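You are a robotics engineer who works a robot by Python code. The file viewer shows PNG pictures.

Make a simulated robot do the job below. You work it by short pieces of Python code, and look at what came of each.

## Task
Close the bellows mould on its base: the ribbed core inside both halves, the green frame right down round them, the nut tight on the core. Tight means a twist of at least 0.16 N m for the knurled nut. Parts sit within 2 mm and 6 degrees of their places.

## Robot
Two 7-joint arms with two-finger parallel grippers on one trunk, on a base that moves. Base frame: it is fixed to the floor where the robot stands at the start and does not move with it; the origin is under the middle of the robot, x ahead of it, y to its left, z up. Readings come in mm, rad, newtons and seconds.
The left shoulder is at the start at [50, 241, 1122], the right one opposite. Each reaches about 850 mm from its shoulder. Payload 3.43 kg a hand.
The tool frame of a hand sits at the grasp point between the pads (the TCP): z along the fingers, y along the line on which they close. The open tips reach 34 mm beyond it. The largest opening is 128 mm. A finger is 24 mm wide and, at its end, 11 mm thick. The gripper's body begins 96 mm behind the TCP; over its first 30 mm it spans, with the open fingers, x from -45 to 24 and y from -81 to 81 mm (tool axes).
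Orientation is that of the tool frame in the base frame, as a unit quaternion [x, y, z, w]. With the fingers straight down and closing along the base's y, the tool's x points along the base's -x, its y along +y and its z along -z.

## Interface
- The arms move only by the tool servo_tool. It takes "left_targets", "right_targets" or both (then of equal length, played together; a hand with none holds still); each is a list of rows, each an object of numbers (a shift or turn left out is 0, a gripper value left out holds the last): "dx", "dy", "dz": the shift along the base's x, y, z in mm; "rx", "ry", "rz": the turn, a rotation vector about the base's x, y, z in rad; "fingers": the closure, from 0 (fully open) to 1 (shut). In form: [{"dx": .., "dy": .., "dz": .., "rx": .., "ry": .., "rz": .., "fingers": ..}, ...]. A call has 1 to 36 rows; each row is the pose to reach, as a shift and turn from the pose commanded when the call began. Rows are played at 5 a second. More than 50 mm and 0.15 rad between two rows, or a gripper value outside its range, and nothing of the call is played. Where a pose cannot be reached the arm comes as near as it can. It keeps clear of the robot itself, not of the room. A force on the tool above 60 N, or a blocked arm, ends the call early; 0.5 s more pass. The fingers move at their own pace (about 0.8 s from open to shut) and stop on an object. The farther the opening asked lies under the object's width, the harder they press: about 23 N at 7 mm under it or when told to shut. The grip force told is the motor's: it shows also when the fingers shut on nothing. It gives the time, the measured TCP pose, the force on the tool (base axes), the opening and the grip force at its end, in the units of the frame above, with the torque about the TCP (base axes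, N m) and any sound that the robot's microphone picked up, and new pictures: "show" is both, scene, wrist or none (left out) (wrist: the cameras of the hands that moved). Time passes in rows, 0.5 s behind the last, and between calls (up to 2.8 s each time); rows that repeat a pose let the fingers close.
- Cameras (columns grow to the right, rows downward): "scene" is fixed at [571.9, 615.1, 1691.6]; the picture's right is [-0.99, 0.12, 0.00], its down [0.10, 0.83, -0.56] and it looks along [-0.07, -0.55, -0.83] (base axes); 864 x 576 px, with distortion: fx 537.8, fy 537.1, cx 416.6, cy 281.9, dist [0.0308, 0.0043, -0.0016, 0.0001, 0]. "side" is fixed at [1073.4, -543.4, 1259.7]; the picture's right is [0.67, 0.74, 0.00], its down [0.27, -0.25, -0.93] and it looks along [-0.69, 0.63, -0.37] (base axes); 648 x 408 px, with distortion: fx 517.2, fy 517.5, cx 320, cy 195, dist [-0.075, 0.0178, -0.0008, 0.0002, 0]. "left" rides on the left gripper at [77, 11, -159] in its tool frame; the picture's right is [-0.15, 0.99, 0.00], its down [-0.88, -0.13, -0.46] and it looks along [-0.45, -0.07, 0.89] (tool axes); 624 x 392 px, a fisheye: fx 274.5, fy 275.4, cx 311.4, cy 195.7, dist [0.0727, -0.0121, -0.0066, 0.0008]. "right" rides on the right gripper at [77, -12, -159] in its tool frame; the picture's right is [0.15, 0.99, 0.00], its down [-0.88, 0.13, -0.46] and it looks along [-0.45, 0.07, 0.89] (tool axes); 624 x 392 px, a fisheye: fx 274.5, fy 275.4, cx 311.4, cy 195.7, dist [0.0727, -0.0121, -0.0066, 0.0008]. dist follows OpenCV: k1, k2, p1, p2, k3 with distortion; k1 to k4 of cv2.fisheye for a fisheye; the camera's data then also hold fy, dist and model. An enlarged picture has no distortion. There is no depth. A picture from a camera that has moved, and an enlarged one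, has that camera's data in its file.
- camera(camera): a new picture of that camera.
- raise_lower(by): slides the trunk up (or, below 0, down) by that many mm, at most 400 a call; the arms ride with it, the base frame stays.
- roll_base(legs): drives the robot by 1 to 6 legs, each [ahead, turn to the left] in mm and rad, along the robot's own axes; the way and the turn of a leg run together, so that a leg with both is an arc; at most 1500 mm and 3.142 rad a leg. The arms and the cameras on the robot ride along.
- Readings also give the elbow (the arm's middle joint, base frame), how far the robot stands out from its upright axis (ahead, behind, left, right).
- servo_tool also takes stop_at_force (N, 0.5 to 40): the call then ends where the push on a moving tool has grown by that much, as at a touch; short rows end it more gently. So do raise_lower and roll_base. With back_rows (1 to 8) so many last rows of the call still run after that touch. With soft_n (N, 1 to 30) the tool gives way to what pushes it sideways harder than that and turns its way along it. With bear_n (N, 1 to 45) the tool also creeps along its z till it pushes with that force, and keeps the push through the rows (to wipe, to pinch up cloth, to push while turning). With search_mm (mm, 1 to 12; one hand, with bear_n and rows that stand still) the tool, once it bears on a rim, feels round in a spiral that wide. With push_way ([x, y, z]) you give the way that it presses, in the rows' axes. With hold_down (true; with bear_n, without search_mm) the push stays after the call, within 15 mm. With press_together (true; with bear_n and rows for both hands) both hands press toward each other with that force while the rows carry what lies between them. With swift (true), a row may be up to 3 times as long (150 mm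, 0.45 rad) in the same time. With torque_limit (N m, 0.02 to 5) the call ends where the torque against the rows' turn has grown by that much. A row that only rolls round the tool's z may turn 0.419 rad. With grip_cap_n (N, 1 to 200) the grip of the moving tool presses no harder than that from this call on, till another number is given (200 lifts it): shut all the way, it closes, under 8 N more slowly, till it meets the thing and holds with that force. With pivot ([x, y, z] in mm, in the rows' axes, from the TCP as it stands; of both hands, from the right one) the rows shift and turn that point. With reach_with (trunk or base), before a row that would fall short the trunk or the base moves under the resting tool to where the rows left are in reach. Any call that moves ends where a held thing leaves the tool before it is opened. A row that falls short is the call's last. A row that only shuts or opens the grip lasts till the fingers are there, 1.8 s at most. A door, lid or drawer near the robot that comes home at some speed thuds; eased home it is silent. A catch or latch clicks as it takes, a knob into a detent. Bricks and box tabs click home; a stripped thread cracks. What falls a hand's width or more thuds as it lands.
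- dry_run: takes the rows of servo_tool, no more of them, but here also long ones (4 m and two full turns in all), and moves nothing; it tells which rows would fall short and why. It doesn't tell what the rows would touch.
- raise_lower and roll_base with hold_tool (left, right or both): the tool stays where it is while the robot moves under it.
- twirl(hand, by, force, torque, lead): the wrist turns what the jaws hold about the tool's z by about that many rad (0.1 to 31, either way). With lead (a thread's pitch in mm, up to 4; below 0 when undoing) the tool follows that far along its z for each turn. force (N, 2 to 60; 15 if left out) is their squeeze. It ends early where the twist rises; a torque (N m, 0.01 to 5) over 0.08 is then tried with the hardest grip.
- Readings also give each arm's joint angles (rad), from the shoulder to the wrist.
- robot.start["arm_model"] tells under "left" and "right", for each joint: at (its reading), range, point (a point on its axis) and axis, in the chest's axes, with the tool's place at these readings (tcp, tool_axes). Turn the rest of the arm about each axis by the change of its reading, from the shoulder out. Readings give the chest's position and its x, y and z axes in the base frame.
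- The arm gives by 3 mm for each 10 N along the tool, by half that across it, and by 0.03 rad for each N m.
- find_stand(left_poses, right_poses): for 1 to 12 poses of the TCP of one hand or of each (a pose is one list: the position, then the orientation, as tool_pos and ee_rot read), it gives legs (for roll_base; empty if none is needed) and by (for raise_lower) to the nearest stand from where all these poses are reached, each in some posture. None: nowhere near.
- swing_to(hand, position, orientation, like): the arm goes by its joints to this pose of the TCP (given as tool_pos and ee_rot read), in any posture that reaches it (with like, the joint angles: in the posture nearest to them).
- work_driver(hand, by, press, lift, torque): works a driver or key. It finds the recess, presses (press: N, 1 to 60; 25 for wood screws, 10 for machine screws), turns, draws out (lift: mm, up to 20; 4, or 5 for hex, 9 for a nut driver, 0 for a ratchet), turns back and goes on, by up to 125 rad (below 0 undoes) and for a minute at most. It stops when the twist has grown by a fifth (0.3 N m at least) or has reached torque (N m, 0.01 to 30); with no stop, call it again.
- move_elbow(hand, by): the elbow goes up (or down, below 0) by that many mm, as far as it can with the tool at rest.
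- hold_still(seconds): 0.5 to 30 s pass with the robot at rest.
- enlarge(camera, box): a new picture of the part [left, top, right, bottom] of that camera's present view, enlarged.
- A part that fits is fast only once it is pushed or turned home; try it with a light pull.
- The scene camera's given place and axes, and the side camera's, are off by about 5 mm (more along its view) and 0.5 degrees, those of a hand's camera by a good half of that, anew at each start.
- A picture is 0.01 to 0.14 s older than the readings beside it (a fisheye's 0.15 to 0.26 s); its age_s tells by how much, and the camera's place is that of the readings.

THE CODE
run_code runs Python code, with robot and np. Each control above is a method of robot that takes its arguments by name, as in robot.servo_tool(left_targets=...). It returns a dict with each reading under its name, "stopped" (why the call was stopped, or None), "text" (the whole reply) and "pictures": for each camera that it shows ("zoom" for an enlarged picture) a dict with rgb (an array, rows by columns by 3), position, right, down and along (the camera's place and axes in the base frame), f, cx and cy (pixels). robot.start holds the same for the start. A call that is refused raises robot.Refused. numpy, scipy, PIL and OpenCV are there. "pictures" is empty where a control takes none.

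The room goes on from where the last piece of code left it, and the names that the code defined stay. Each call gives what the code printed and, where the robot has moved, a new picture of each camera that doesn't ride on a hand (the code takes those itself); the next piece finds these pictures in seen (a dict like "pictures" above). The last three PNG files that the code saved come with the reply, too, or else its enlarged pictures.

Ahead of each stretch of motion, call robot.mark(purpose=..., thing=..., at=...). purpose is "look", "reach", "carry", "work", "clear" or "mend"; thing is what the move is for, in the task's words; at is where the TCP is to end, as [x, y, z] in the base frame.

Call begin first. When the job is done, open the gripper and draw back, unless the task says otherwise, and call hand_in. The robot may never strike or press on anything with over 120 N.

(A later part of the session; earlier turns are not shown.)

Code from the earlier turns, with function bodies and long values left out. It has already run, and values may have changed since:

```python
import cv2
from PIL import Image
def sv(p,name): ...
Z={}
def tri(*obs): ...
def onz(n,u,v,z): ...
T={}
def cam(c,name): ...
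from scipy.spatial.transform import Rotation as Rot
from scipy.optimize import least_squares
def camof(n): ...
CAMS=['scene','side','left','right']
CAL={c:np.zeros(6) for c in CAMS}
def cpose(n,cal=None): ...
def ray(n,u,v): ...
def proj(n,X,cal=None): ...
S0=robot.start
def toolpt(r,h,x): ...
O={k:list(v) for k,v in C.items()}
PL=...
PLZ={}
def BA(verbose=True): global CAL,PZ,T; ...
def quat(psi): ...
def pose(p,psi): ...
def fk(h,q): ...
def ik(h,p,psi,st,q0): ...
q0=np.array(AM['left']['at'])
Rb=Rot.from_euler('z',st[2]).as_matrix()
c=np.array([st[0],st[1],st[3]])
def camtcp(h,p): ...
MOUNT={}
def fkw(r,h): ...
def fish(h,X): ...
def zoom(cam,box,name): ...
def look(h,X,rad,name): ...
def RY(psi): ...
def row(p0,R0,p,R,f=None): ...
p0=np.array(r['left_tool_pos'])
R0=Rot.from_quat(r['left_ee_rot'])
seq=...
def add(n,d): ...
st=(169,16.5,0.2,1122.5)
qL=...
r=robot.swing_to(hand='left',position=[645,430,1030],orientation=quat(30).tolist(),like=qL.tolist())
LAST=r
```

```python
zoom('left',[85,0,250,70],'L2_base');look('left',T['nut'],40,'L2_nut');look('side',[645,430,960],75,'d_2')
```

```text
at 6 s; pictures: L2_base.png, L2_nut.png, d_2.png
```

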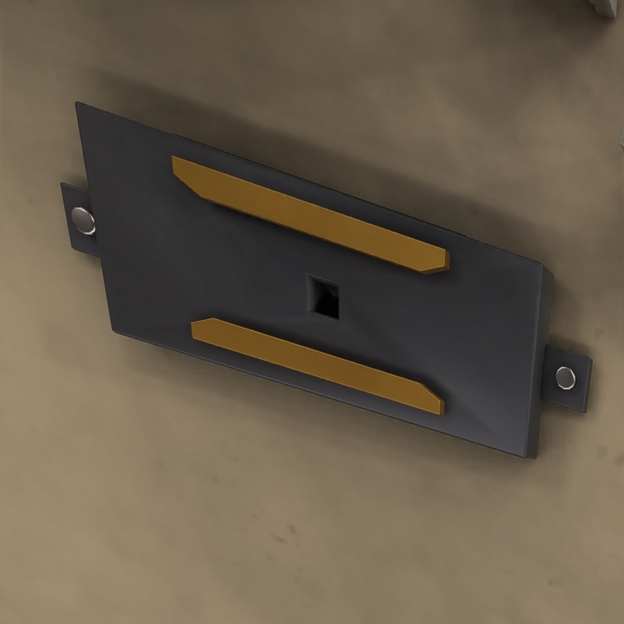

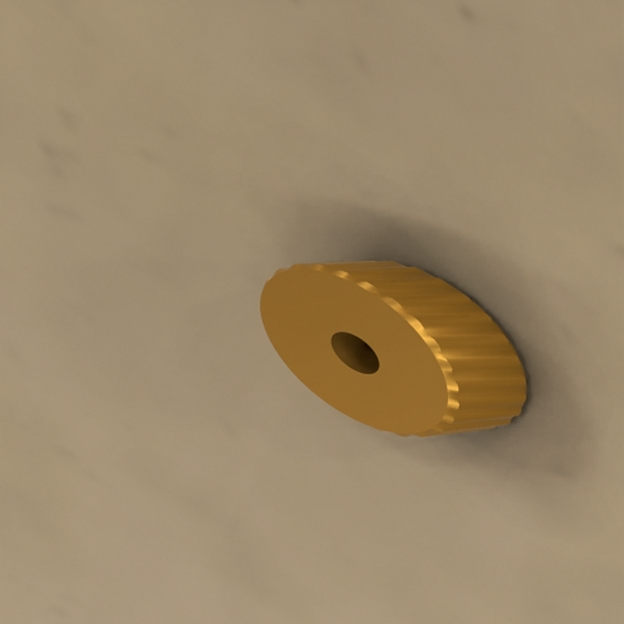

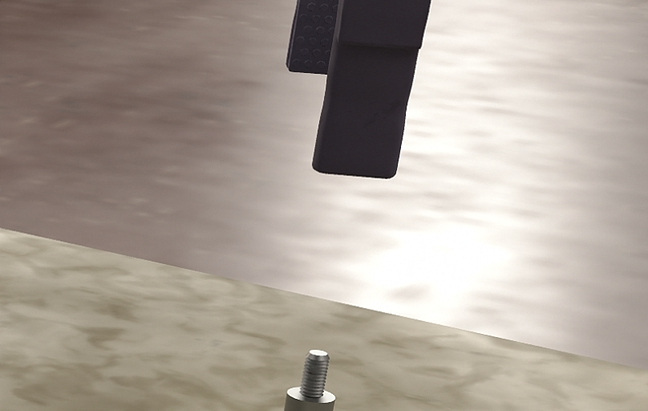

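```python
add('L2_core',{'blk1':(162,408),'blk2':(227,141),'blk3':(498,221),'blk4':(416,478),'kb1':(143,253),'kb2':(505,356),'coretop':(328.5,421.5)})
add('L2_base',{'bolt':(82,220),'bolt2':(565,378),'base -y -x':(76,101),'base near(-y) +x':(112,331),'base +y +x':(526,458),'base +y -x':(543,264),'hole -y+x':(307,311),'hole -y-x':(305,272),'hole +y-x':(340,283),'hole +y+x':(341,321),'rail -x -y':(171,155),'rail -x +y':(445,249),'rail +x -y':(192,338),'rail +x +y':(440,415)})
add('L2_nut',{'nut':(355.3,353)})
GRP={}
def cpose(n,cal=None,grp=None):
    p=Z[n];c=(cal or CAL)[camof(n)]+(GRP if grp is None else grp).get(n.split('_')[0],0)
    if '_R' not in p:
        U,_,V=np.linalg.svd(np.array([p['right'],p['down'],p['along']],float).T);p['_R']=U@V
    R=p['_R'];return np.array(p['position'],float)+R@c[:3],R@Rot.from_rotvec(c[3:]*1e-3).as_matrix()
def proj(n,X,cal=None,grp=None):
    p=Z[n];o,R=cpose(n,cal,grp);d=(np.array(X,float)-o)@R
    return np.stack([p['cx']+p['f']*d[...,0]/d[...,2],p['cy']+p['f']*d[...,1]/d[...,2]],-1)
MOUNT['left']=(np.array([77.,11.4,-159.2]),MOUNT['left'][1]);MOUNT['right']=(np.array([77.,-11.6,-159.2]),MOUNT['right'][1])
def ctp(n,x):
    t,R=camtcp(camof(n),Z[n]);return t+R.apply(x)
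CTRL=[('d_lf',402.5,320,(ctp('L0',[0,64,34])+toolpt(S0,'left',[0,64,34]))/2,1.2),('d_rf',489.5,313.5,ctp('R0',[0,64,34]),1.5),
('s_rf',340.5,230.5,ctp('R0',[0,-64,34]),1.2),('L0_f',128,266,ctp('L0',[0,-64,34]),0.5),('L0_f',484.5,216,ctp('L0',[0,64,34]),0.5),
('R0_f',118,217.5,ctp('R0',[0,-64,34]),0.5),('R0_f',471,264,ctp('R0',[0,64,34]),0.5),('d_2',354.5,176,ctp('L2',[0,-73,34]),1.0)]
def BA(verbose=False):
    global CAL,T,PZ,GRP
    keys=[k for k in O if len(O[k])>1];pk=list(PL)
    X0=np.array([tri(*O[k])[0] for k in keys])
    byimg={}
    for i,k in enumerate(keys):
        for n,u,v in O[k]: byimg.setdefault(n,[]).append((i,u,v))
    byimg={n:np.array(l) for n,l in byimg.items()}
    gs=sorted({n.split('_')[0] for n in byimg if n[0] in'LR'});a0=24+6*len(gs)
    x0=np.r_[np.concatenate([CAL[c] for c in CAMS]),np.zeros(6*len(gs)),[np.mean([X0[keys.index(k)][2] for k in PL[q]]) for q in pk],X0.ravel()]
    def un(x): return {c:x[6*i:6*i+6] for i,c in enumerate(CAMS)},{g:x[24+6*i:30+6*i] for i,g in enumerate(gs)},x[a0:a0+len(pk)],x[a0+len(pk):].reshape(-1,3)
    def f(x):
        cal,grp,pz,X=un(x);r=[]
        for c in CAMS: r+=list(cal[c]/(np.array([4,4,7,7,7,7]) if c in('scene','side') else np.array([2,2,3.5,4,4,4])))
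        for g in gs: r+=list(grp[g]/np.array([.5,.5,.5,1.5,1.5,1.5]))
        for n,a in byimg.items():
            s=np.hypot(0.9,Z[n]['f']*0.0002)
            r+=list(((proj(n,X[a[:,0].astype(int)],cal,grp)-a[:,1:])/s).ravel())
        for n,u,v,P,s in CTRL:
            r+=list((proj(n,P,cal,{})-[u,v])*np.linalg.norm(P-Z[n]['position'])/Z[n]['f']/s)
        for j,q in enumerate(pk):
            r+=[(X[keys.index(k)][2]-pz[j])/0.3 for k in PL[q]]
            if q in PLZ: r.append((pz[j]-PLZ[q][0])/PLZ[q][1])
        return np.array(r)
    s=least_squares(f,x0,loss='soft_l1');CAL,GRP,pz,X=un(s.x);T=dict(zip(keys,X));PZ=dict(zip(pk,pz))
    np.set_printoptions(precision=1,suppress=True,linewidth=170)
    print('cost',s.cost,len(s.fun)-len(x0),CAL,GRP,{k:round(float(v),1) for k,v in PZ.items()})
    for k in keys:
        for n,u,v in O[k]:
            e=proj(n,T[k])-[u,v]
            if np.linalg.norm(e)>2.5: print(' bad',k,n,e)
    print([(n,((proj(n,X,None,{})-[u,v])*np.linalg.norm(X-Z[n]['position'])/Z[n]['f']).round(1).tolist()) for n,u,v,X,s in CTRL])
PL['bolt']=['bolt','bolt2'];PL['kb']=['kb1','kb2']
BA()
def mean(pre): return np.mean([T[k] for k in T if k.startswith(pre)],0)
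print(T['coretop'],mean('blk'),mean('hole'),mean('rail'),mean('base'),T['nut'],mean('fr'))
```

```text
cost 71.1463375828462 260 {'scene': array([ 1.9, -0.7, -0.3, -0.4,  2.6,  8.3]), 'side': array([ 1.1,  2.9, -2.8,  0.6, -2.5, -8.4]), 'left': array([-0.4, -1.7,  1.1,  1. ,  1. ,  1.7]), 'right': array([ 1.4, -1.1, -0.3,  1.1,  1.4,  1. ])} {'L0': array([ 0.2,  0.1,  0.1,  0.1,  0.6, -0.5]), 'L1': array([-0.1,  0.1, -0.7, -1. ,  0.5,  0. ]), 'L2': array([-0.1, -0.7,  0. ,  1.9, -1.2,  0.5]), 'R0': array([ 0.1,  0.1, -0.1, -0.3,  0.6,  0.2]), 'R1': array([-0. , -0.1, -0.2,  0.5, -0.2, -0.3])} {'base': 836.5, 'rail': 841.8, 'htop': 878.7, 'table': 819.1, 'ftop': 858.7, 'blk': 834.8, 'bolt': 827.8, 'kb': 824.9}
 bad hole -y+x L0_base [ 2.2 -1.2]
 bad hole +y-x R0_base [2.4 0.9]
 bad blk3 s_core [-2.7 -0.4]
 bad hAb1 d_halves [ 3.1 -0.8]
[('d_lf', [-1.1, -0.4]), ('d_rf', [-2.1, -1.1]), ('s_rf', [0.6, 0.4]), ('L0_f', [0.9, -0.1]), ('L0_f', [-0.9, 0.3]), ('R0_f', [0.5, -0.2]), ('R0_f', [-0.7, 0.2]), ('d_2', [-0.2, -1.3])]
[652.4 433.3 910.6] [652.5 433.3 834.8] [576.9 184.4 836.6] [577.  184.3 841.8] [577.  184.6 836.3] [791.7 -51.3 833.1] [ 535.6 -241.1  858.6]
at 6 s; pictures: none, as the robot has not moved
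```

```python
from scipy.spatial.transform import Slerp
def fw(w): return 1-w/128.
def yaw(R): return (R*Rot.from_quat([0,1,0,0]).inv()).as_euler('ZYX',degrees=True)
def est(h,r=None):
    r=r or LAST;t,R=camtcp(h,robot.camera(camera=h)['pictures'][h])
    return (t+np.array(r[h+'_tool_pos'])+fkw(r,h))/3,Rot.concatenate([R,Rot.from_quat(r[h+'_ee_rot'])]).mean()
CMD={h:est(h) for h in('left','right')};WID={'left':128,'right':128}
def path(h,pts,psi=None,n=None,w=None,rad=40,turn=(0,1),wspan=(0,1),R1=None,v=220):
    """rows through via points with rounded corners, eased in and out"""
    p0,R0=CMD[h];P=[p0]+[np.array(p,float) for p in pts];Q=[P[0]]
    for a,b,c_ in zip(P,P[1:],P[2:]):
        la,lc=np.linalg.norm(a-b),np.linalg.norm(c_-b)
        s=b+(a-b)/la*min(rad,la/2);e=b+(c_-b)/lc*min(rad,lc/2)
        Q+=[(1-t)**2*s+2*t*(1-t)*b+t*t*e for t in np.linspace(0,1,12)]
    Q=np.array(Q+[P[-1]]);L=np.r_[0,np.cumsum(np.linalg.norm(np.diff(Q,axis=0),axis=1)+1e-9)]
    R1=R1 if R1 is not None else (R0 if psi is None else RY(psi));wv=(R1*R0.inv()).as_rotvec()
    if n is None: n=int(np.ceil(max(3,L[-1]/v*5*1.4,np.linalg.norm(wv)/0.14*1.34/(turn[1]-turn[0]))))
    def ease(t,a=.25):
        t=np.clip(t,0,1);m=1/(1-a)
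        return m*t*t/(2*a) if t<a else (1-m*(1-t)**2/(2*a) if t>1-a else m*(t-a/2))
    rows=[]
    for i in range(1,n+1):
        t=i/n;s=ease(t,.3)*L[-1];p=np.array([np.interp(s,L,Q[:,k]) for k in range(3)])
        R=Rot.from_rotvec(wv*ease((t-turn[0])/(turn[1]-turn[0])))*R0
        rows.append(row(p0,R0,p,R,None if (w is None or t<wspan[0]) else fw(w)))
    return rows
def brief(r,hs):
    print('t',r['t'],'stopped',r['stopped'])
    known={'stopped','text','t','pictures','trunk travel left (down, up)','robot x, y, heading','stands out','chest position','chest axes'}
    for k in r:
        if k not in known and not k.startswith(('left_','right_')): print(k,r[k])
    for h in hs:
        p,R=est(h,r);print(h,'est',p,yaw(R),'cmd',CMD[h][0],yaw(CMD[h][1]),'F',r[h+'_contact_force'],'M',r[h+'_torque'],'w',r[h+'_grip_width'],r[h+'_grasp_force'],'q',r[h+'_joint angles'])
    print('chest',r['chest position'])
def go(left=None,right=None,**kw):
    global LAST
    a={}
    if left:a['left_targets']=left
    if right:a['right_targets']=right
    r=robot.servo_tool(**a,**kw);LAST=r
    for h,rows in(('left',left),('right',right)):
        if rows:
            if r['stopped'] or 'bear_n' in kw or 'soft_n' in kw: CMD[h]=est(h,r)
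            else:
                l=rows[-1];CMD[h]=(CMD[h][0]+[l.get(k,0) for k in('dx','dy','dz')],Rot.from_rotvec([l.get(k,0) for k in('rx','ry','rz')])*CMD[h][1])
    brief(r,[h for h,x in(('left',left),('right',right)) if x]);return r
def dry(h,seq): print(robot.dry_run(**{h+'_targets':[row(*CMD[h],p,RY(s)) for p,s in seq]})['text'])
print(CMD['left'][0],yaw(CMD['left'][1]),CMD['right'][0],yaw(CMD['right'][1]))
dry('left',seq+[([577,170,895],95.75),([577,165,970],95.75),([477,329,950],173.6),([477,329,880],173.6),([477,329,920],173.6),([570,253,910],95.75),([570,253,895],95.75),([576,198,895],95.75)])
dry('right',[([535,-241,960],-38),([535,-241,865],-38),([535,-241,900],-38),([577,184,975],-84.25),([577,184,885],-84.25),([577,184,975],-84.25),([791,-51,920],-60),([791,-51,855],-60),([577,184,950],-60)])
```

```text
[ 645.6  431.  1030.6] [30.1  0.   0.2] [ 471.3   57.  1154.6] [11.5 -0.  -0. ]
every row is in reach
every row is in reach
at 6 s; pictures: scene, side
```

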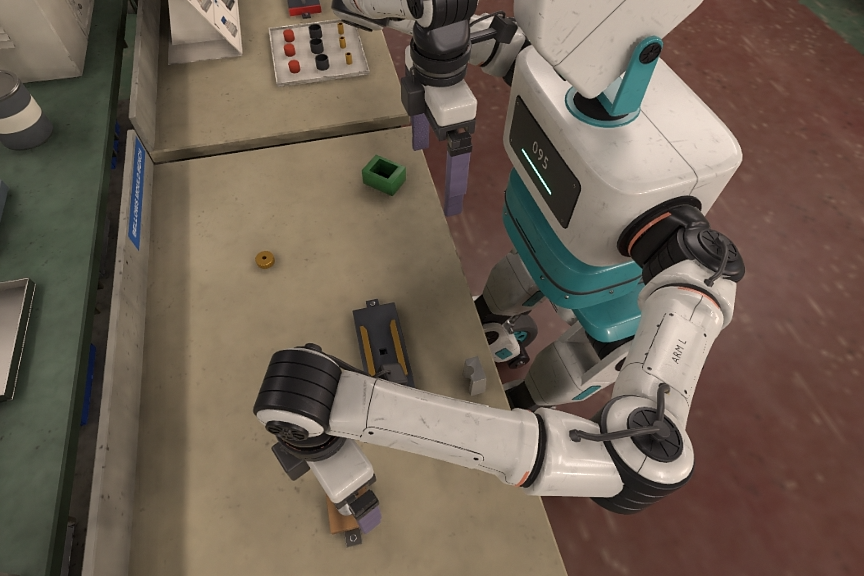

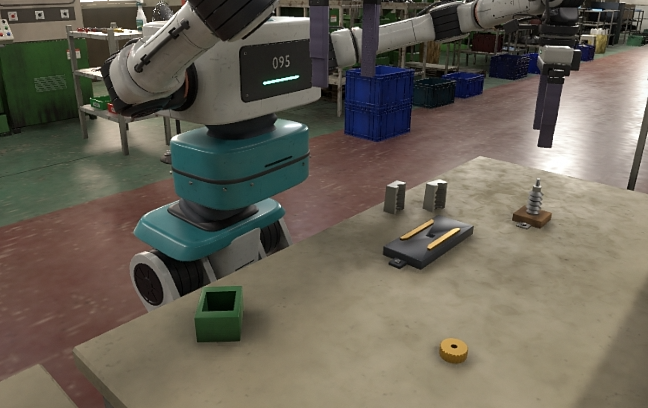

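```python
robot.mark(purpose='reach',thing='ribbed core',at=[652.4,433.3,884])
r=go(left=path('left',[[652.4,433.3,960],[652.4,433.3,884]],30,n=12,w=52),right=path('right',[[535.6,-241,960]],-38,n=12,w=85))
look('left',[652,433,872],55,'L3_core');look('side',[652,433,872],55,'d_3');look('right',[535.6,-241,845],65,'R3_frame')
```

```text
t 9.3 stopped None
left joints allow a turn about the tool's z of [0.698, -5.236]
right joints allow a turn about the tool's z of [4.363, -1.571]
left est [651.8 431.6 883.7] [30.  -0.1  0.1] cmd [652.4 433.3 884. ] [30.  0.  0.] F [-0.2, 0.2, 0.2] M [-0.01, 0.03, 0.0] w 51.3 0.0 q [1.635, 0.771, -1.686, 1.299, -1.51, 1.517, -2.295]
right est [ 535.4 -241.3  959.1] [-38.    0.1  -0.3] cmd [ 535.6 -241.   960. ] [-38.   0.   0.] F [0.2, -0.1, -0.1] M [-0.01, 0.01, 0.0] w 85.4 0.1 q [1.871, 1.426, -1.597, 2.316, -1.351, 1.744, -1.372]
chest [169.5, 16.6, 1122.7]
at 9 s; pictures: scene, side, L3_core.png, d_3.png, R3_frame.png
```

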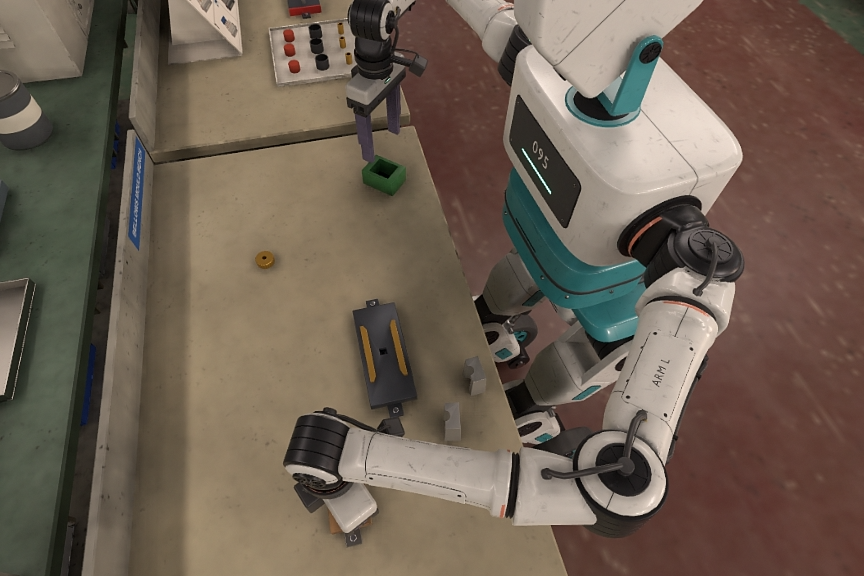

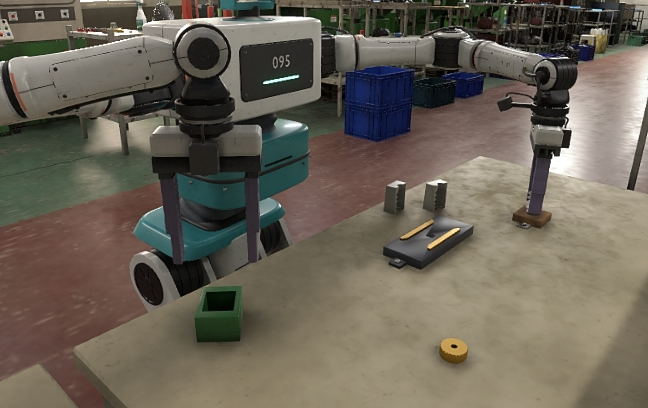

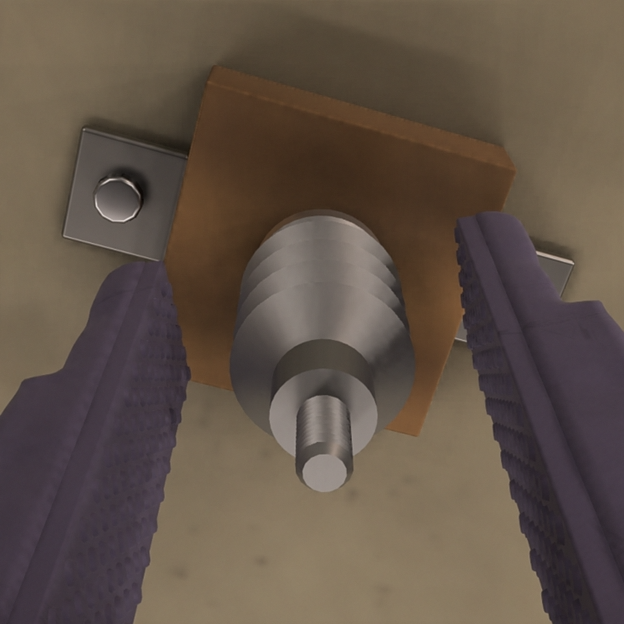

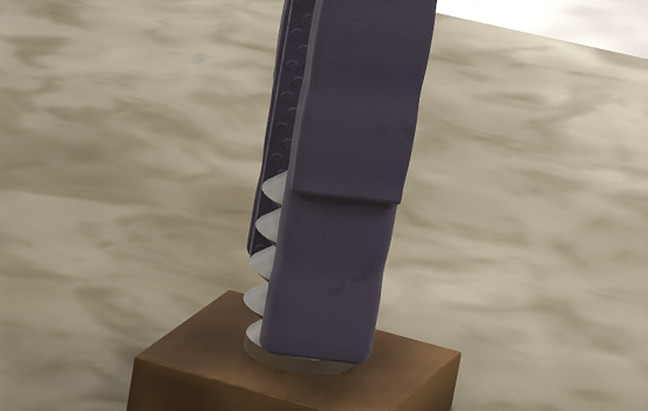

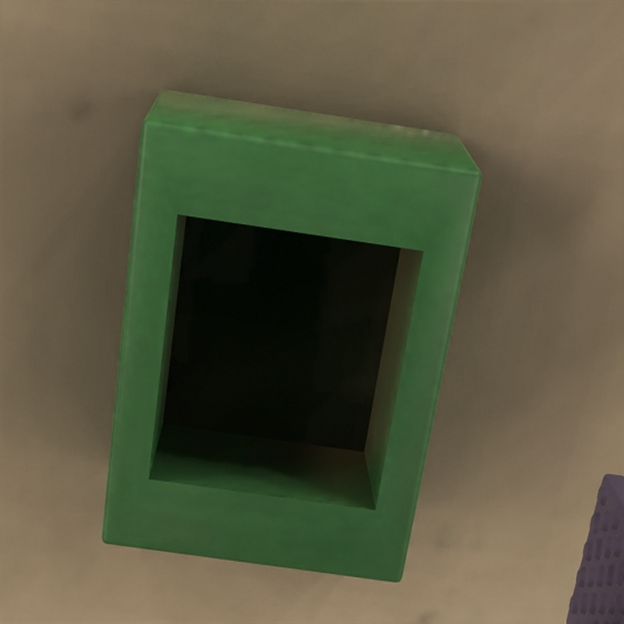

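```python
add('L3_core',{'blk2':(206,83),'blk3':(516,171),'blk4':(417,436),'kb1':(118,200),'coretop':(324.5,473)})
add('R3_frame',{'fr1':(103,542),'fr2':(144,121),'fr3':(481,172),'fr4':(402,582),'fi1':(149,479),'fi2':(178,214),'fi3':(423,251),'fi4':(376,509)})
BA()
def intool(n,X):
    """tool coordinates of a world point, by way of that hand picture"""
    h=camof(n);o,R=cpose(n);o0,R0=cpose(n,None,{});Xw=o0+R0@(R.T@(np.array(X)-o));t,Rt=camtcp(h,Z[n]);return Rt.inv().apply(Xw-t)
def vtcp(n):
    h=camof(n);o,R=cpose(n);o0,R0=cpose(n,None,{});t,Rt=camtcp(h,Z[n]);D=R@R0.T
    return o+D@(t-o0),Rot.from_matrix(D)*Rt
print(T['coretop'],mean('blk'),mean('hole'),mean('rail'),mean('base'),T['nut'],mean('fr'),mean('fi'))
print(intool('L3_core',T['coretop']),intool('L3_core',mean('blk')),vtcp('L3_core')[0],yaw(vtcp('L3_core')[1]))
def overlay(n,pts,out='ov.png',grp=None,lines=()):
    im=np.ascontiguousarray(Z[n]['rgb']).copy()
    for X in pts:
        u,v=proj(n,X,None,grp);cv2.circle(im,(int(round(u*16)),int(round(v*16))),24,(255,0,0),-1,cv2.LINE_AA,4)
    for Lx in lines:
        cv2.polylines(im,[np.round(proj(n,np.array(Lx),None,grp)*16).astype(np.int32)],True,(0,255,255),1,cv2.LINE_AA,4)
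    Image.fromarray(im).save(out)
overlay('L3_core',[],grp={},lines=[[ctp('L3_core',[x,s*25.8,z]) for x,z in[(10,34),(-10,34),(-12,-40),(12,-40)]] for s in(-1,1)])
```

```text
cost 76.54233686072031 286 {'scene': array([ 1.7, -0.7,  0.7, -0. ,  3.4,  9.1]), 'side': array([-0. ,  3.2, -1.9,  1.1, -1.7, -7.3]), 'left': array([-0.4, -1.5,  1.5,  1.4,  0.4,  2.3]), 'right': array([ 1.7, -0.8, -0.7,  2.3,  0.7,  0.9])} {'L0': array([ 0.1,  0. ,  0. ,  0.2,  0.3, -0.3]), 'L1': array([-0.3,  0. , -0.8, -0.7,  0.1,  0.2]), 'L2': array([-0.5, -1.2,  0. ,  2.2, -1.5,  0.7]), 'L3': array([ 0.6,  0.6,  0.1, -0.8,  0.7, -0.4]), 'R0': array([ 0.1,  0. , -0.1, -0.2,  0.3,  0.4]), 'R1': array([-0.1, -0.2, -0.1,  0.8, -0.6, -0.1]), 'R3': array([ 0.1,  0.1, -0.1, -0.2,  0.6, -0.5])} {'base': 836.4, 'rail': 841.8, 'htop': 878.6, 'table': 819.2, 'ftop': 858.8, 'blk': 834.6, 'bolt': 827.7, 'kb': 824.7}
 bad hole +y-x R0_base [2.4 0.9]
 bad blk3 s_core [-2.9 -0.2]
 bad hAb1 d_halves [ 3.2 -0.7]
[('d_lf', [-0.9, -0.5]), ('d_rf', [-2.0, -1.1]), ('s_rf', [0.2, 0.3]), ('L0_f', [0.9, -0.1]), ('L0_f', [-0.7, 0.1]), ('R0_f', [0.6, -0.2]), ('R0_f', [-1.0, 0.2]), ('d_2', [0.4, -1.7])]
[652.2 432.5 910.3] [652.3 432.5 834.6] [576.4 183.9 836.6] [576.6 183.9 841.8] [576.5 184.1 836.3] [790.9 -51.9 833. ] [ 534.8 -241.3  858.6] [ 534.8 -241.4  858.9]
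[ -1.    0.4 -25.8] [-0.9  0.1 50. ] [651.5 431.8 884.6] [30.1 -0.1  0.2]
at 9 s; pictures: ov.png
```

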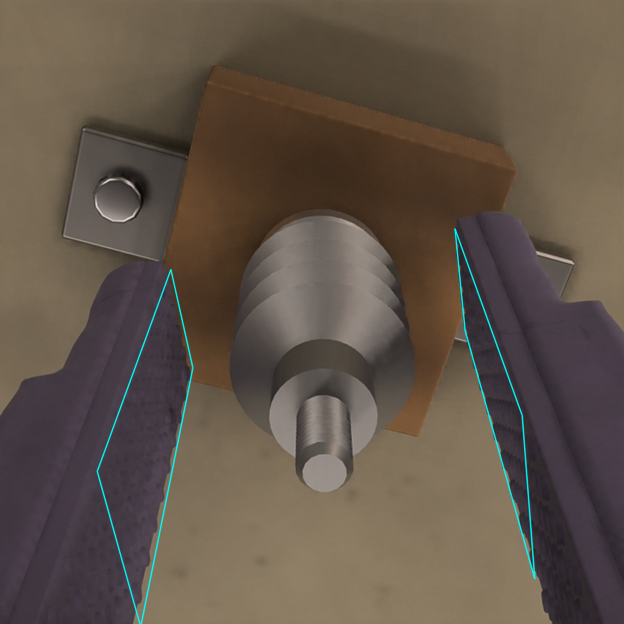

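```python
CMD['left']=(vtcp('L3_core')[0],CMD['left'][1])
r=go(left=[row(*CMD['left'],[652.1,432.4,884.6],RY(30),1.0)]*4)
look('left',[652,433,872],55,'L4_core')
```

```text
t 10.6 stopped None
left joints allow a turn about the tool's z of [0.698, -5.236]
left est [652.1 434.1 883.4] [30.1 -0.  -0.2] cmd [652.1 432.4 884.6] [30.  0.  0.] F [0.5, -0.6, -0.7] M [0.01, 0.03, -0.01] w 29.1 23.2 q [1.632, 0.775, -1.682, 1.293, -1.508, 1.513, -2.302]
chest [169.4, 16.6, 1122.7]
at 11 s; pictures: scene, side, L4_core.png
```

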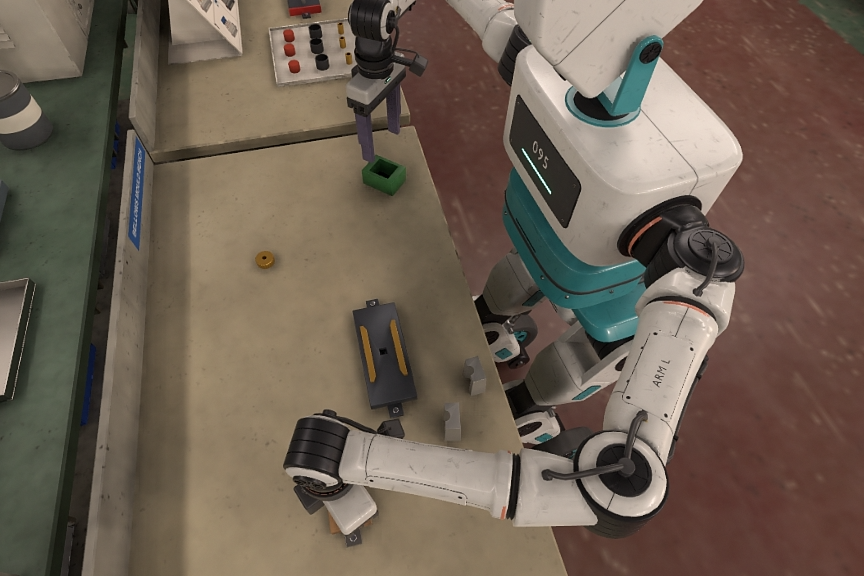

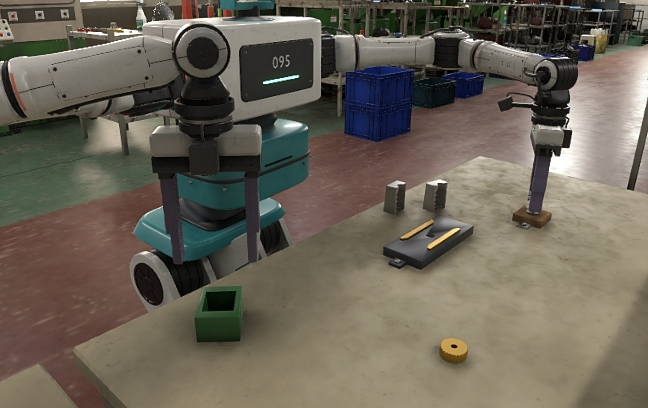

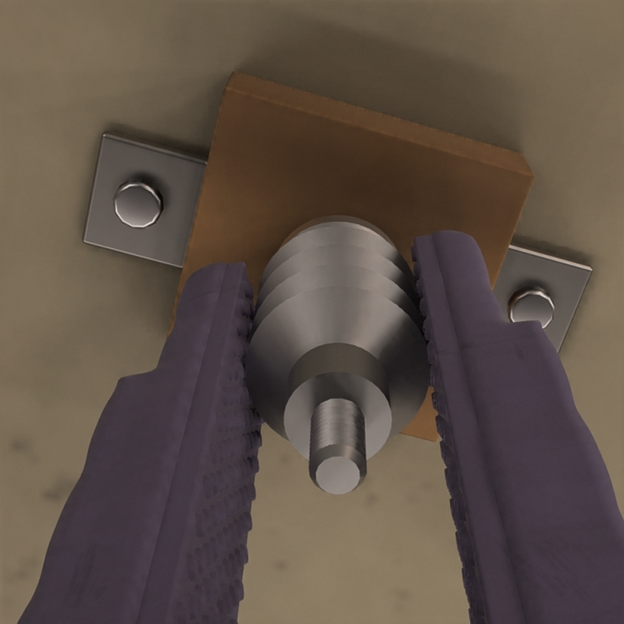

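```python
robot.mark(purpose='carry',thing='ribbed core',at=[576.5,184,886.5])
r=go(left=path('left',[[652.1,432.4,935],[576.4,183.9,930],[576.4,183.9,910]],30,n=16,rad=22))
look('side',[576.5,184,855],40,'d_5');look('left',[576.5,184,850],85,'L5_core');look('scene',[576.5,184,855],50,'s_5')
```

```text
t 14.1 stopped None
left joints allow a turn about the tool's z of [1.396, -4.538]
left est [577.  184.4 908.1] [30.1 -0.1 -0.2] cmd [576.4 183.9 910. ] [30.  0.  0.] F [-0.2, 0.0, -3.1] M [-0.03, -0.01, -0.01] w 29.1 22.8 q [1.703, 0.482, -1.66, 1.787, -1.464, 1.513, -1.518]
chest [169.8, 18.0, 1122.5]
at 14 s; pictures: scene, side, d_5.png, L5_core.png, s_5.png
```

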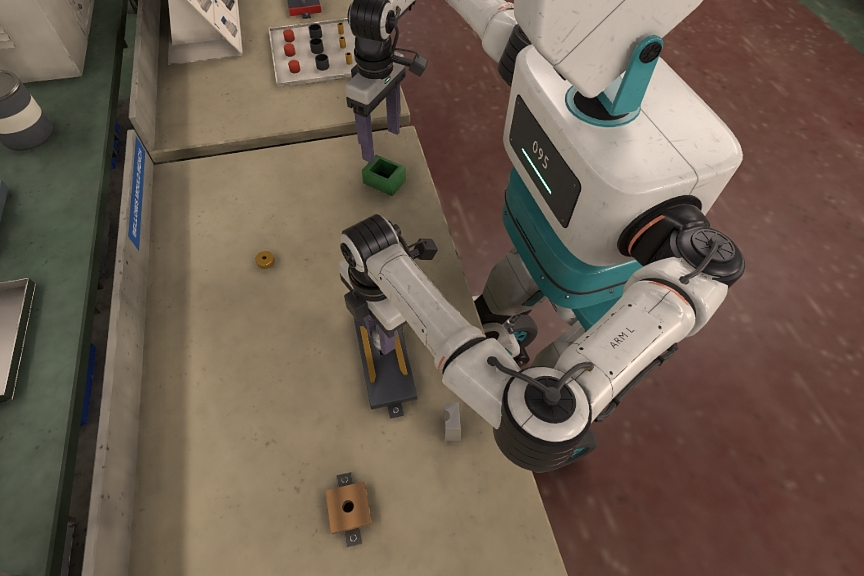

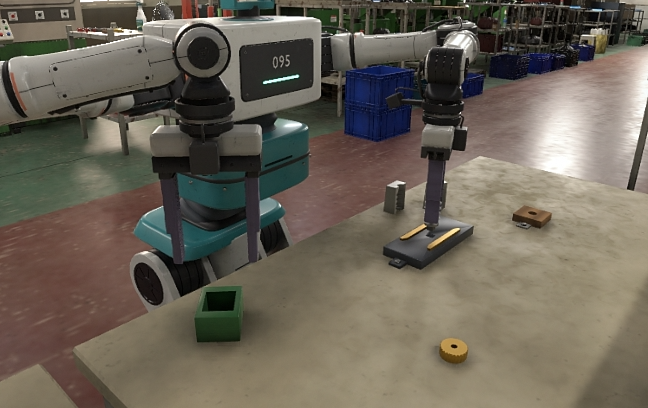

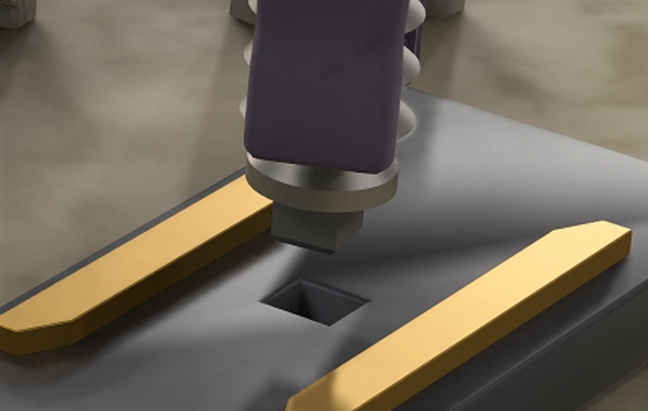

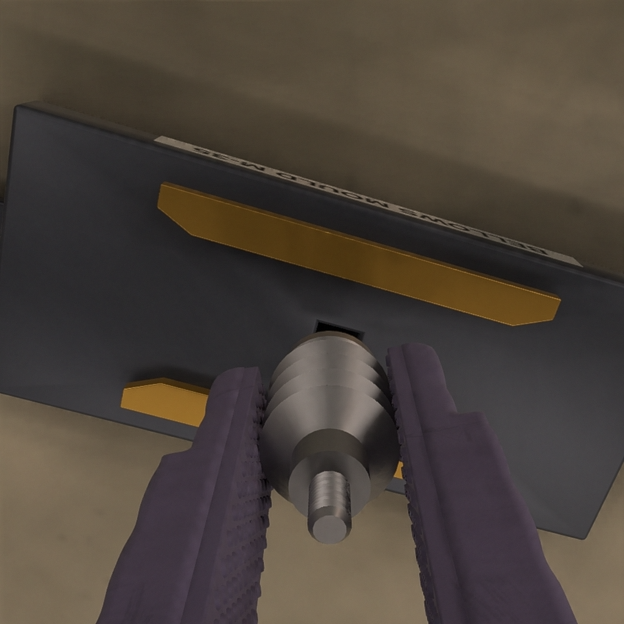

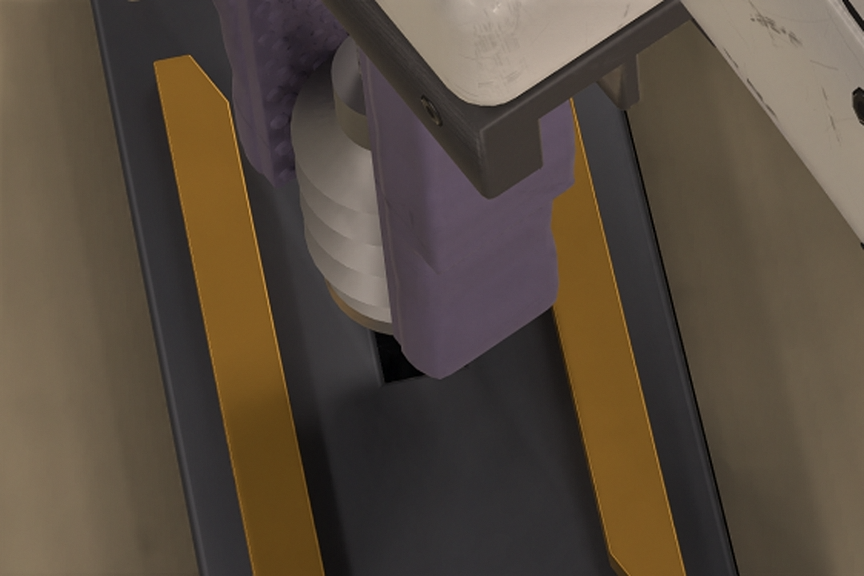

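```python
look('side',[576.5,184,848],18,'d_5b')
im=Z['d_5b']['rgb'].astype(float);im=np.clip((im/255)**0.6*255*1.2,0,255).astype(np.uint8)
Image.fromarray(cv2.resize(im,None,fx=2,fy=2,interpolation=cv2.INTER_CUBIC)).save('d_5b.png')
add('L5_core',{'base -y -x':(15,107),'base +y +x':(585,540),'hole -y-x':(316,319),'hole +y-x':(365,332),'rail -x -y':(161,184),'rail -x +y':(560,300),'rail +x -y':(121,407),'ct5':(329,529)})
BA()
print(vtcp('L5_core')[0],yaw(vtcp('L5_core')[1]),mean('hole'),intool('L5_core',mean('hole')))
def toolray(n,u,v,z):
    o,d=ray(n,u,v);a=intool(n,o);b=intool(n,o+d)-a;return a+b*(z-a[2])/b[2]
print(toolray('L4_core',337.5,475,-25.8),toolray('L5_core',329,529,-25.8))
```

```text
cost 85.43408939773809 300 {'scene': array([ 1.1, -0.8,  0.7, -0.3,  4.2,  8.4]), 'side': array([ 0. ,  3.4, -1.8,  1.2, -1.9, -7.5]), 'left': array([-0.9, -1.3,  1. ,  1.9,  1. ,  2.4]), 'right': array([ 1.6, -0.8, -0.5,  2.8,  1.1,  0.8])} {'L0': array([ 0.2, -0. ,  0.2,  0.6,  0.5, -0.6]), 'L1': array([-0.1, -0.1, -0.6, -0.3,  0.4,  0.3]), 'L2': array([-0.2, -1.6,  0.2,  1.6, -1.1,  0.8]), 'L3': array([ 1. ,  0.3,  0.3, -0.7,  0.9, -0.4]), 'L5': array([-0.7,  0.7, -2.4, -0.8, -1. ,  0.1]), 'R0': array([ 0.1,  0. , -0.1, -0.2,  0.3,  0.4]), 'R1': array([-0. , -0.2, -0.1,  0.8, -0.5, -0.1]), 'R3': array([ 0.1, -0. , -0.1,  0. ,  0.5, -0.5])} {'base': 836.3, 'rail': 841.6, 'htop': 878.6, 'table': 819.0, 'ftop': 858.6, 'blk': 834.6, 'bolt': 827.6, 'kb': 824.7}
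 bad hole -y+x L0_base [ 2.2 -1.2]
 bad hole +y-x s_base2 [2.6 0.3]
 bad hole +y-x R0_base [2.5 0.9]
 bad blk3 s_core [-2.8 -0.1]
 bad hAb1 d_halves [ 3.  -0.7]
[('d_lf', [-0.7, -0.5]), ('d_rf', [-1.9, -1.2]), ('s_rf', [0.2, 0.4]), ('L0_f', [1.3, -0.2]), ('L0_f', [-0.6, 0.0]), ('R0_f', [0.5, -0.1]), ('R0_f', [-0.9, 0.3]), ('d_2', [0.7, -1.7])]
[576.3 183.6 910.1] [30.  -0.1 -0.3] [576.2 184.  836.5] [ 0.1  0.8 73.7]
[ -0.   -0.7 -25.8] [  0.1  -0.8 -25.8]
at 14 s; pictures: d_5b.png
```

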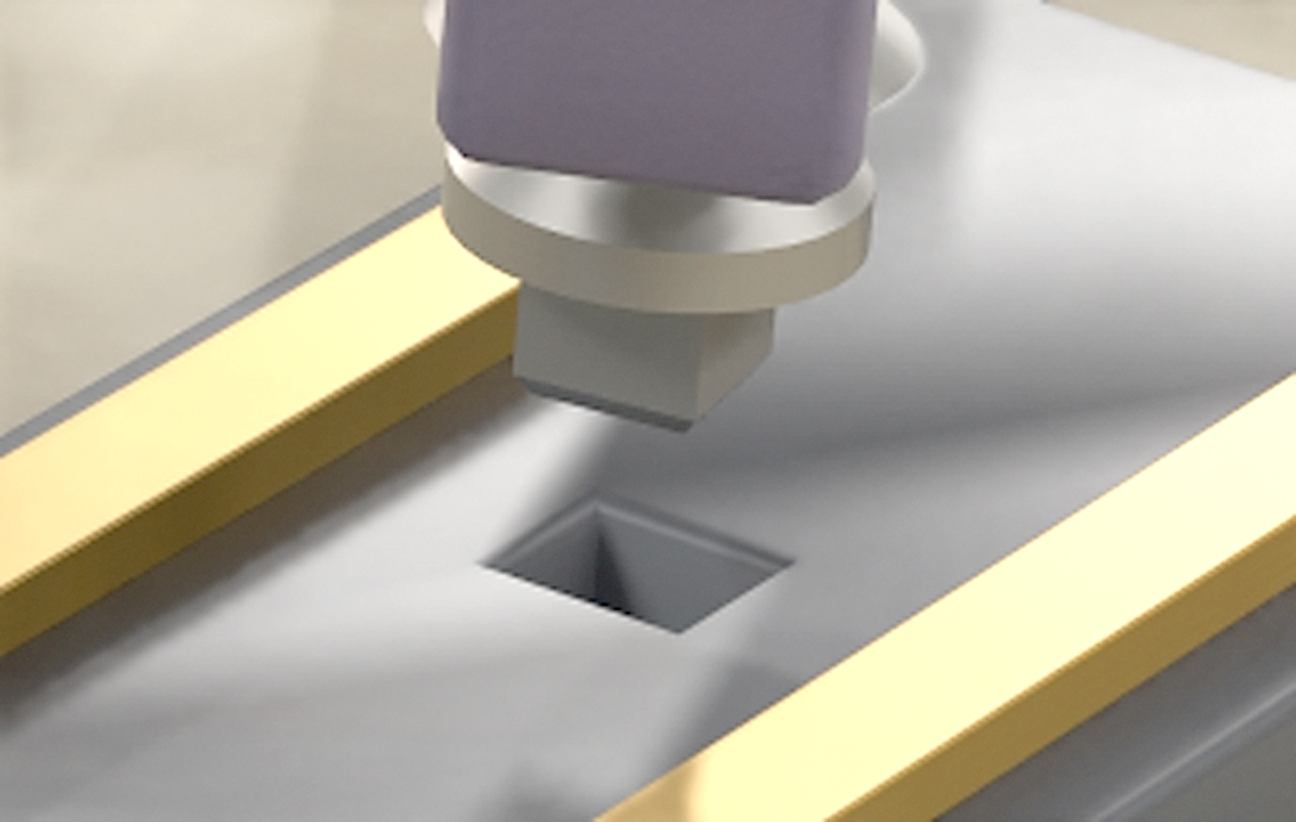

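```python
f2=lambda uv:((uv[0]+.5)/2-.5,(uv[1]+.5)/2-.5)
H=np.array([onz('d_5b',*f2(uv),836.4) for uv in[(479,565),(680,634),(798,561),(598,492)]])
ang=lambda d:np.degrees(np.arctan2(d[1],d[0]))
print('hole',H.mean(0),ang(H[1]-H[0]),ang(H[2]-H[1])-90,np.linalg.norm(H[1]-H[0]),np.linalg.norm(H[2]-H[1]))
vd=H.mean(0)-Z['d_5b']['position'];vd[2]=0;vd/=np.linalg.norm(vd);lat=np.array([vd[1],-vd[0],0])
print('hole yaw by widths',ang(lat)-np.degrees(np.arctan2((H[2]-H[1])@lat,(H[1]-H[0])@lat)))
for z in(848.5,849,849.5,850,850.5):
    G=np.array([onz('d_5b',*f2(uv),z) for uv in[(514,376),(695,422),(772,347)]]);c_=(G[0]+G[2])/2
    print(z,c_,ang(G[1]-G[0]),ang(G[2]-G[1])-90,np.linalg.norm(G[1]-G[0]),np.linalg.norm(G[2]-G[1]),'lat',(c_-H.mean(0))@lat,ang(lat)-np.degrees(np.arctan2((G[2]-G[1])@lat,(G[1]-G[0])@lat)))
def circ(c_,r_,n=60): return [np.array(c_)+r_*np.array([np.cos(a),np.sin(a),0]) for a in np.linspace(0,2*np.pi,n,endpoint=False)]
look('left',[576.5,184,870],35,'L5_b')
cx,cy=576.3,183.9;zb=859
for n in('L5_b','s_5','d_5'):
    overlay(n,[],n+'_ov.png',lines=[circ([cx,cy,zb],12),circ([cx,cy,zb+60],8),circ([cx,cy,zb+75.7],3),[T[k] for k in T if k.startswith('hole')]]+[circ([cx,cy,zb+h_],15) for h_ in(12,44)])
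```

```text
hole [576.  184.5 836.4] 6.145400332817027 5.483769562000745 14.291685238340216 14.04114491993413
hole yaw by widths 6.060483023782517
848.5 [573.2 187.  848.5] 14.940817597298029 15.160108561819598 11.900974809409822 13.003849842534398 lat -0.8780151827445655 13.503333818159938
849 [573.8 186.1 849. ] 14.940817597297665 15.160108561819783 11.886416247910061 12.987942124830566 lat -0.8761059845482216 13.503333818160367
849.5 [574.4 185.2 849.5] 14.940817597297974 15.16010856181937 11.871857686410218 12.972034407126815 lat -0.8741967863518134 13.503333818160037
850 [575.  184.4 850. ] 14.940817597298286 15.160108561819783 11.857299124910377 12.95612668942323 lat -0.8722875881554372 13.503333818160257
850.5 [575.7 183.5 850.5] 14.940817597298453 15.16010856182011 11.842740563410642 12.940218971719288 lat -0.870378389959093 13.503333818161082
at 14 s; pictures: L5_b_ov.png, s_5_ov.png, d_5_ov.png
```

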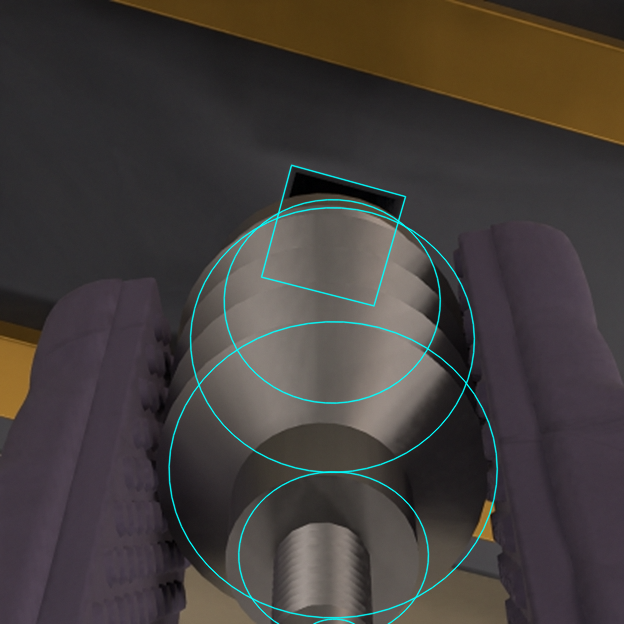

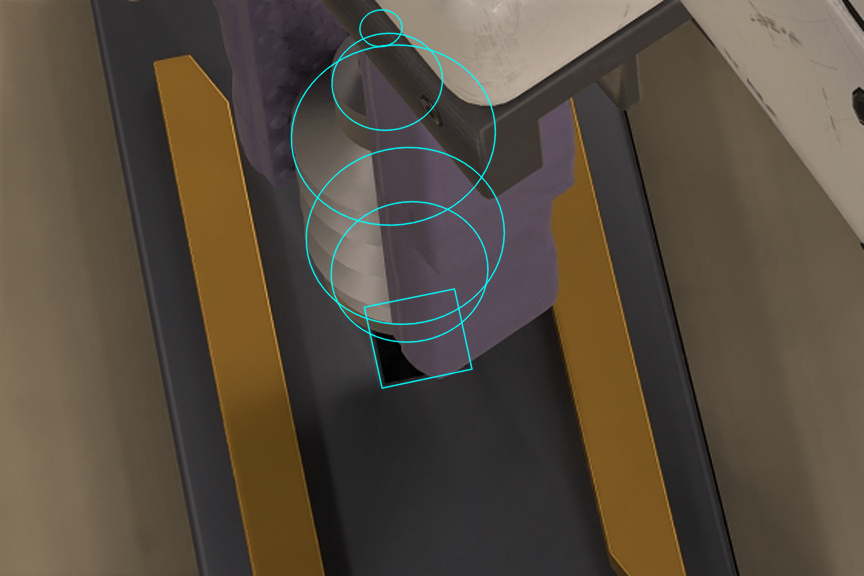

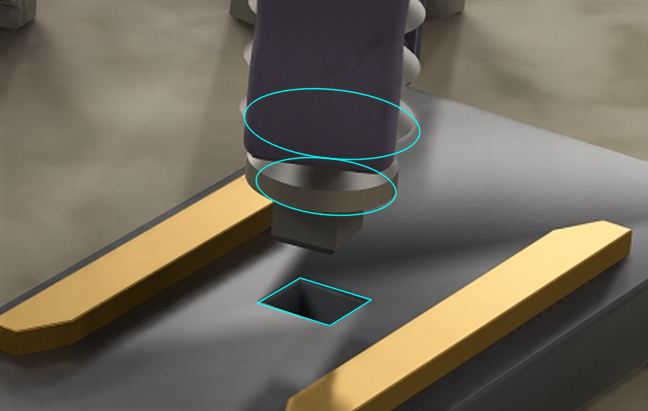

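```python
x,y=CMD['left'][0][:2]+[0.4,1.0]
rows=[row(*CMD['left'],[x,y,z],RY(s)) for z,s in[(907,27),(903,23),(900,21.7),(897,21.7),(894,21.7),(891,21.7),(888.5,21.7),(886.5,21.7),(885.3,21.7)]]
r=go(left=rows,stop_at_force=8)
look('side',[576.5,184,855],40,'d_6');look('left',[576.5,184,850],85,'L6_core')
```

```text
t 16.1 stopped None
left joints allow a turn about the tool's z of [1.222, -4.712]
left est [577.8 186.1 886. ] [21.8 -0.  -0.3] cmd [576.8 184.9 885.3] [21.7  0.   0. ] F [-0.4, 0.7, 2.5] M [0.06, 0.07, 0.0] w 29.1 23.2 q [1.658, 0.485, -1.679, 1.787, -1.51, 1.484, -1.663]
chest [169.6, 18.0, 1122.6]
at 16 s; pictures: scene, side, d_6.png, L6_core.png
```

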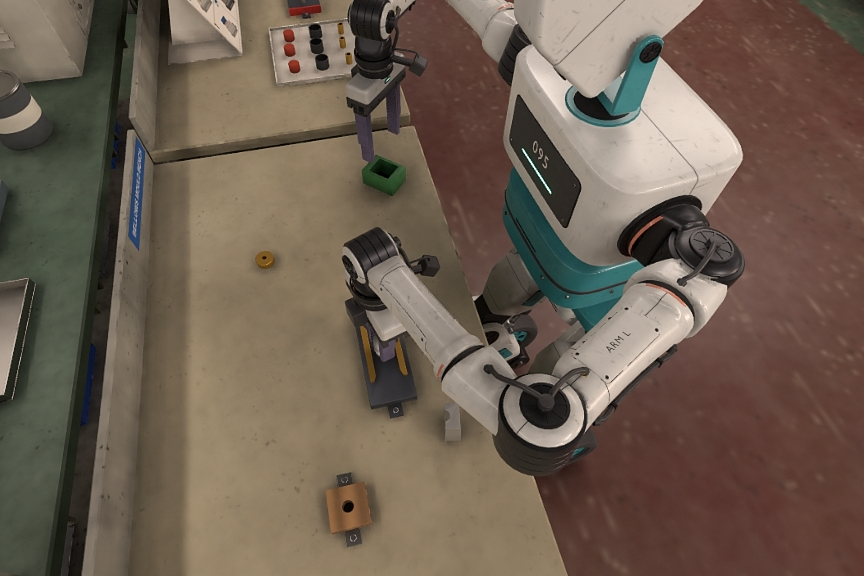

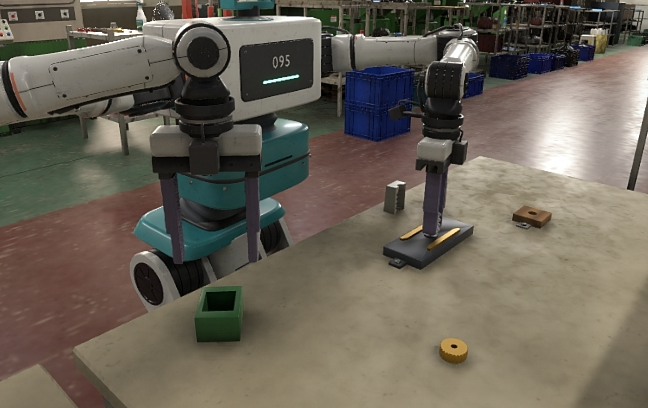

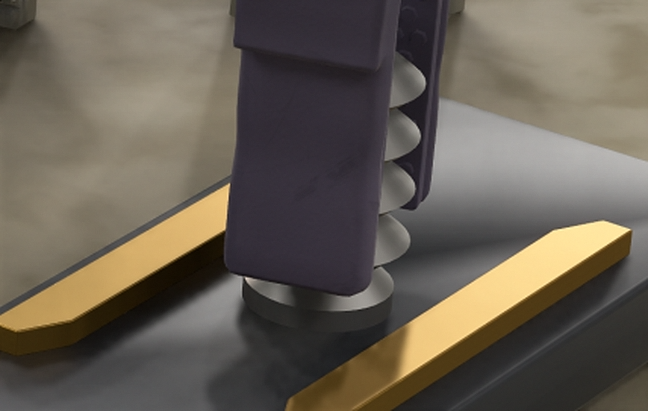

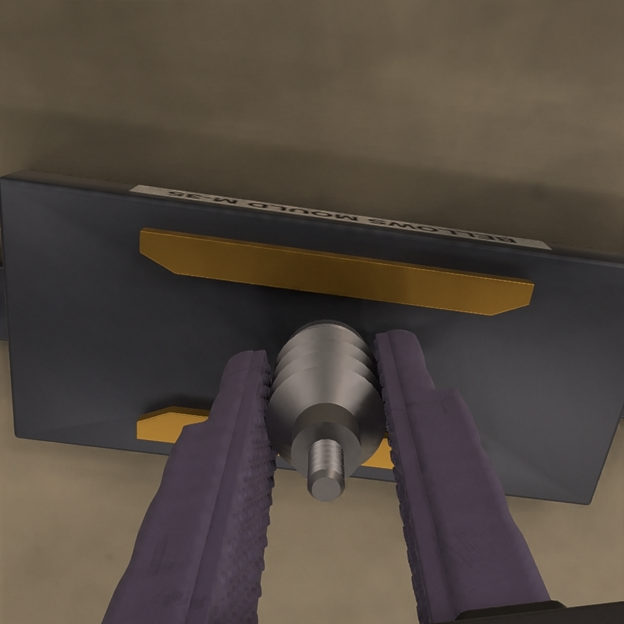

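```python
def halfpose(a):
    P=[T[a+k] for k in'1234'];psi=(ang(P[3]-P[0])+ang(P[2]-P[1]))/2-90
    return (P[0]+P[3])/2,psi,np.linalg.norm(P[3]-P[0]),np.linalg.norm(P[2]-P[1])
dirv=lambda a:np.array([np.cos(np.radians(a)),np.sin(np.radians(a)),0])
print(halfpose('hA'),halfpose('hB'))
fA,pA=halfpose('hA')[:2];gA=fA-14.5*dirv(pA);gA[2]=869
x,y=CMD['left'][0][:2]
pts=[[x,y,962],[gA[0],gA[1],945],gA]
rows=[row(*CMD['left'],CMD['left'][0]+[0,0,1],CMD['left'][1],fw(62))]*3+path('left',pts,pA,n=14,rad=30)
d=robot.dry_run(left_targets=rows);print(d['text'])
if 'every row' in d['text']:
    robot.mark(purpose='clear',thing='ribbed core',at=[x,y,886])
    r=go(left=[dict(fingers=fw(62))])
    robot.mark(purpose='reach',thing='first mould half',at=gA.tolist())
    r=go(left=path('left',pts,pA,n=14,rad=30))
    look('left',gA+[3,0,-10],50,'L7_A');look('side',[576.5,184,870],55,'d_7');look('scene',[576.5,184,870],55,'s_7')
```

```text
(array([439.6, 258.5, 878.6]), np.float64(8.29896867724213), np.float64(41.20523875104035), np.float64(41.40742102239063)) (array([490.4, 329. , 878.7]), np.float64(-6.3296865183324655), np.float64(41.32996844002467), np.float64(41.46013653806735))
every row is in reach
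t 16.9 stopped None
left joints allow a turn about the tool's z of [1.222, -4.712]
left est [577.  185.7 883.7] [21.3  0.1 -0.3] cmd [576.8 184.9 885.3] [21.7  0.   0. ] F [0.4, 0.5, 0.6] M [0.01, -0.03, 0.01] w 62.5 0.0 q [1.656, 0.483, -1.681, 1.787, -1.511, 1.482, -1.672]
chest [169.6, 18.0, 1122.5]
t 19.9 stopped stopped in row 13 (left hand): the force on the tool passed its limit at 65 N (the readings are from after the stop); the commanded pose is now the measured one
left joints allow a turn about the tool's z of [1.222, -4.712]
stops so far 1, the hardest at 65 N
stopped in row 13 (left hand) the force on the tool passed its limit at 65 N (the readings are from after the stop); the commanded pose is now the measured one
left est [430.  255.6 909. ] [ 9.6 -0.6 -3.6] cmd [429.9 255.4 909.2] [ 9.6 -0.6 -3.8] F [0.4, 0.0, -0.9] M [-0.02, -0.01, 0.01] w 62.5 0.1 q [1.703, 1.005, -1.611, 2.41, -1.466, 1.497, -1.768]
chest [169.2, 15.5, 1120.1]
at 20 s; hardest force stop 65 N; pictures: scene, side, L7_A.png, d_7.png, s_7.png
```

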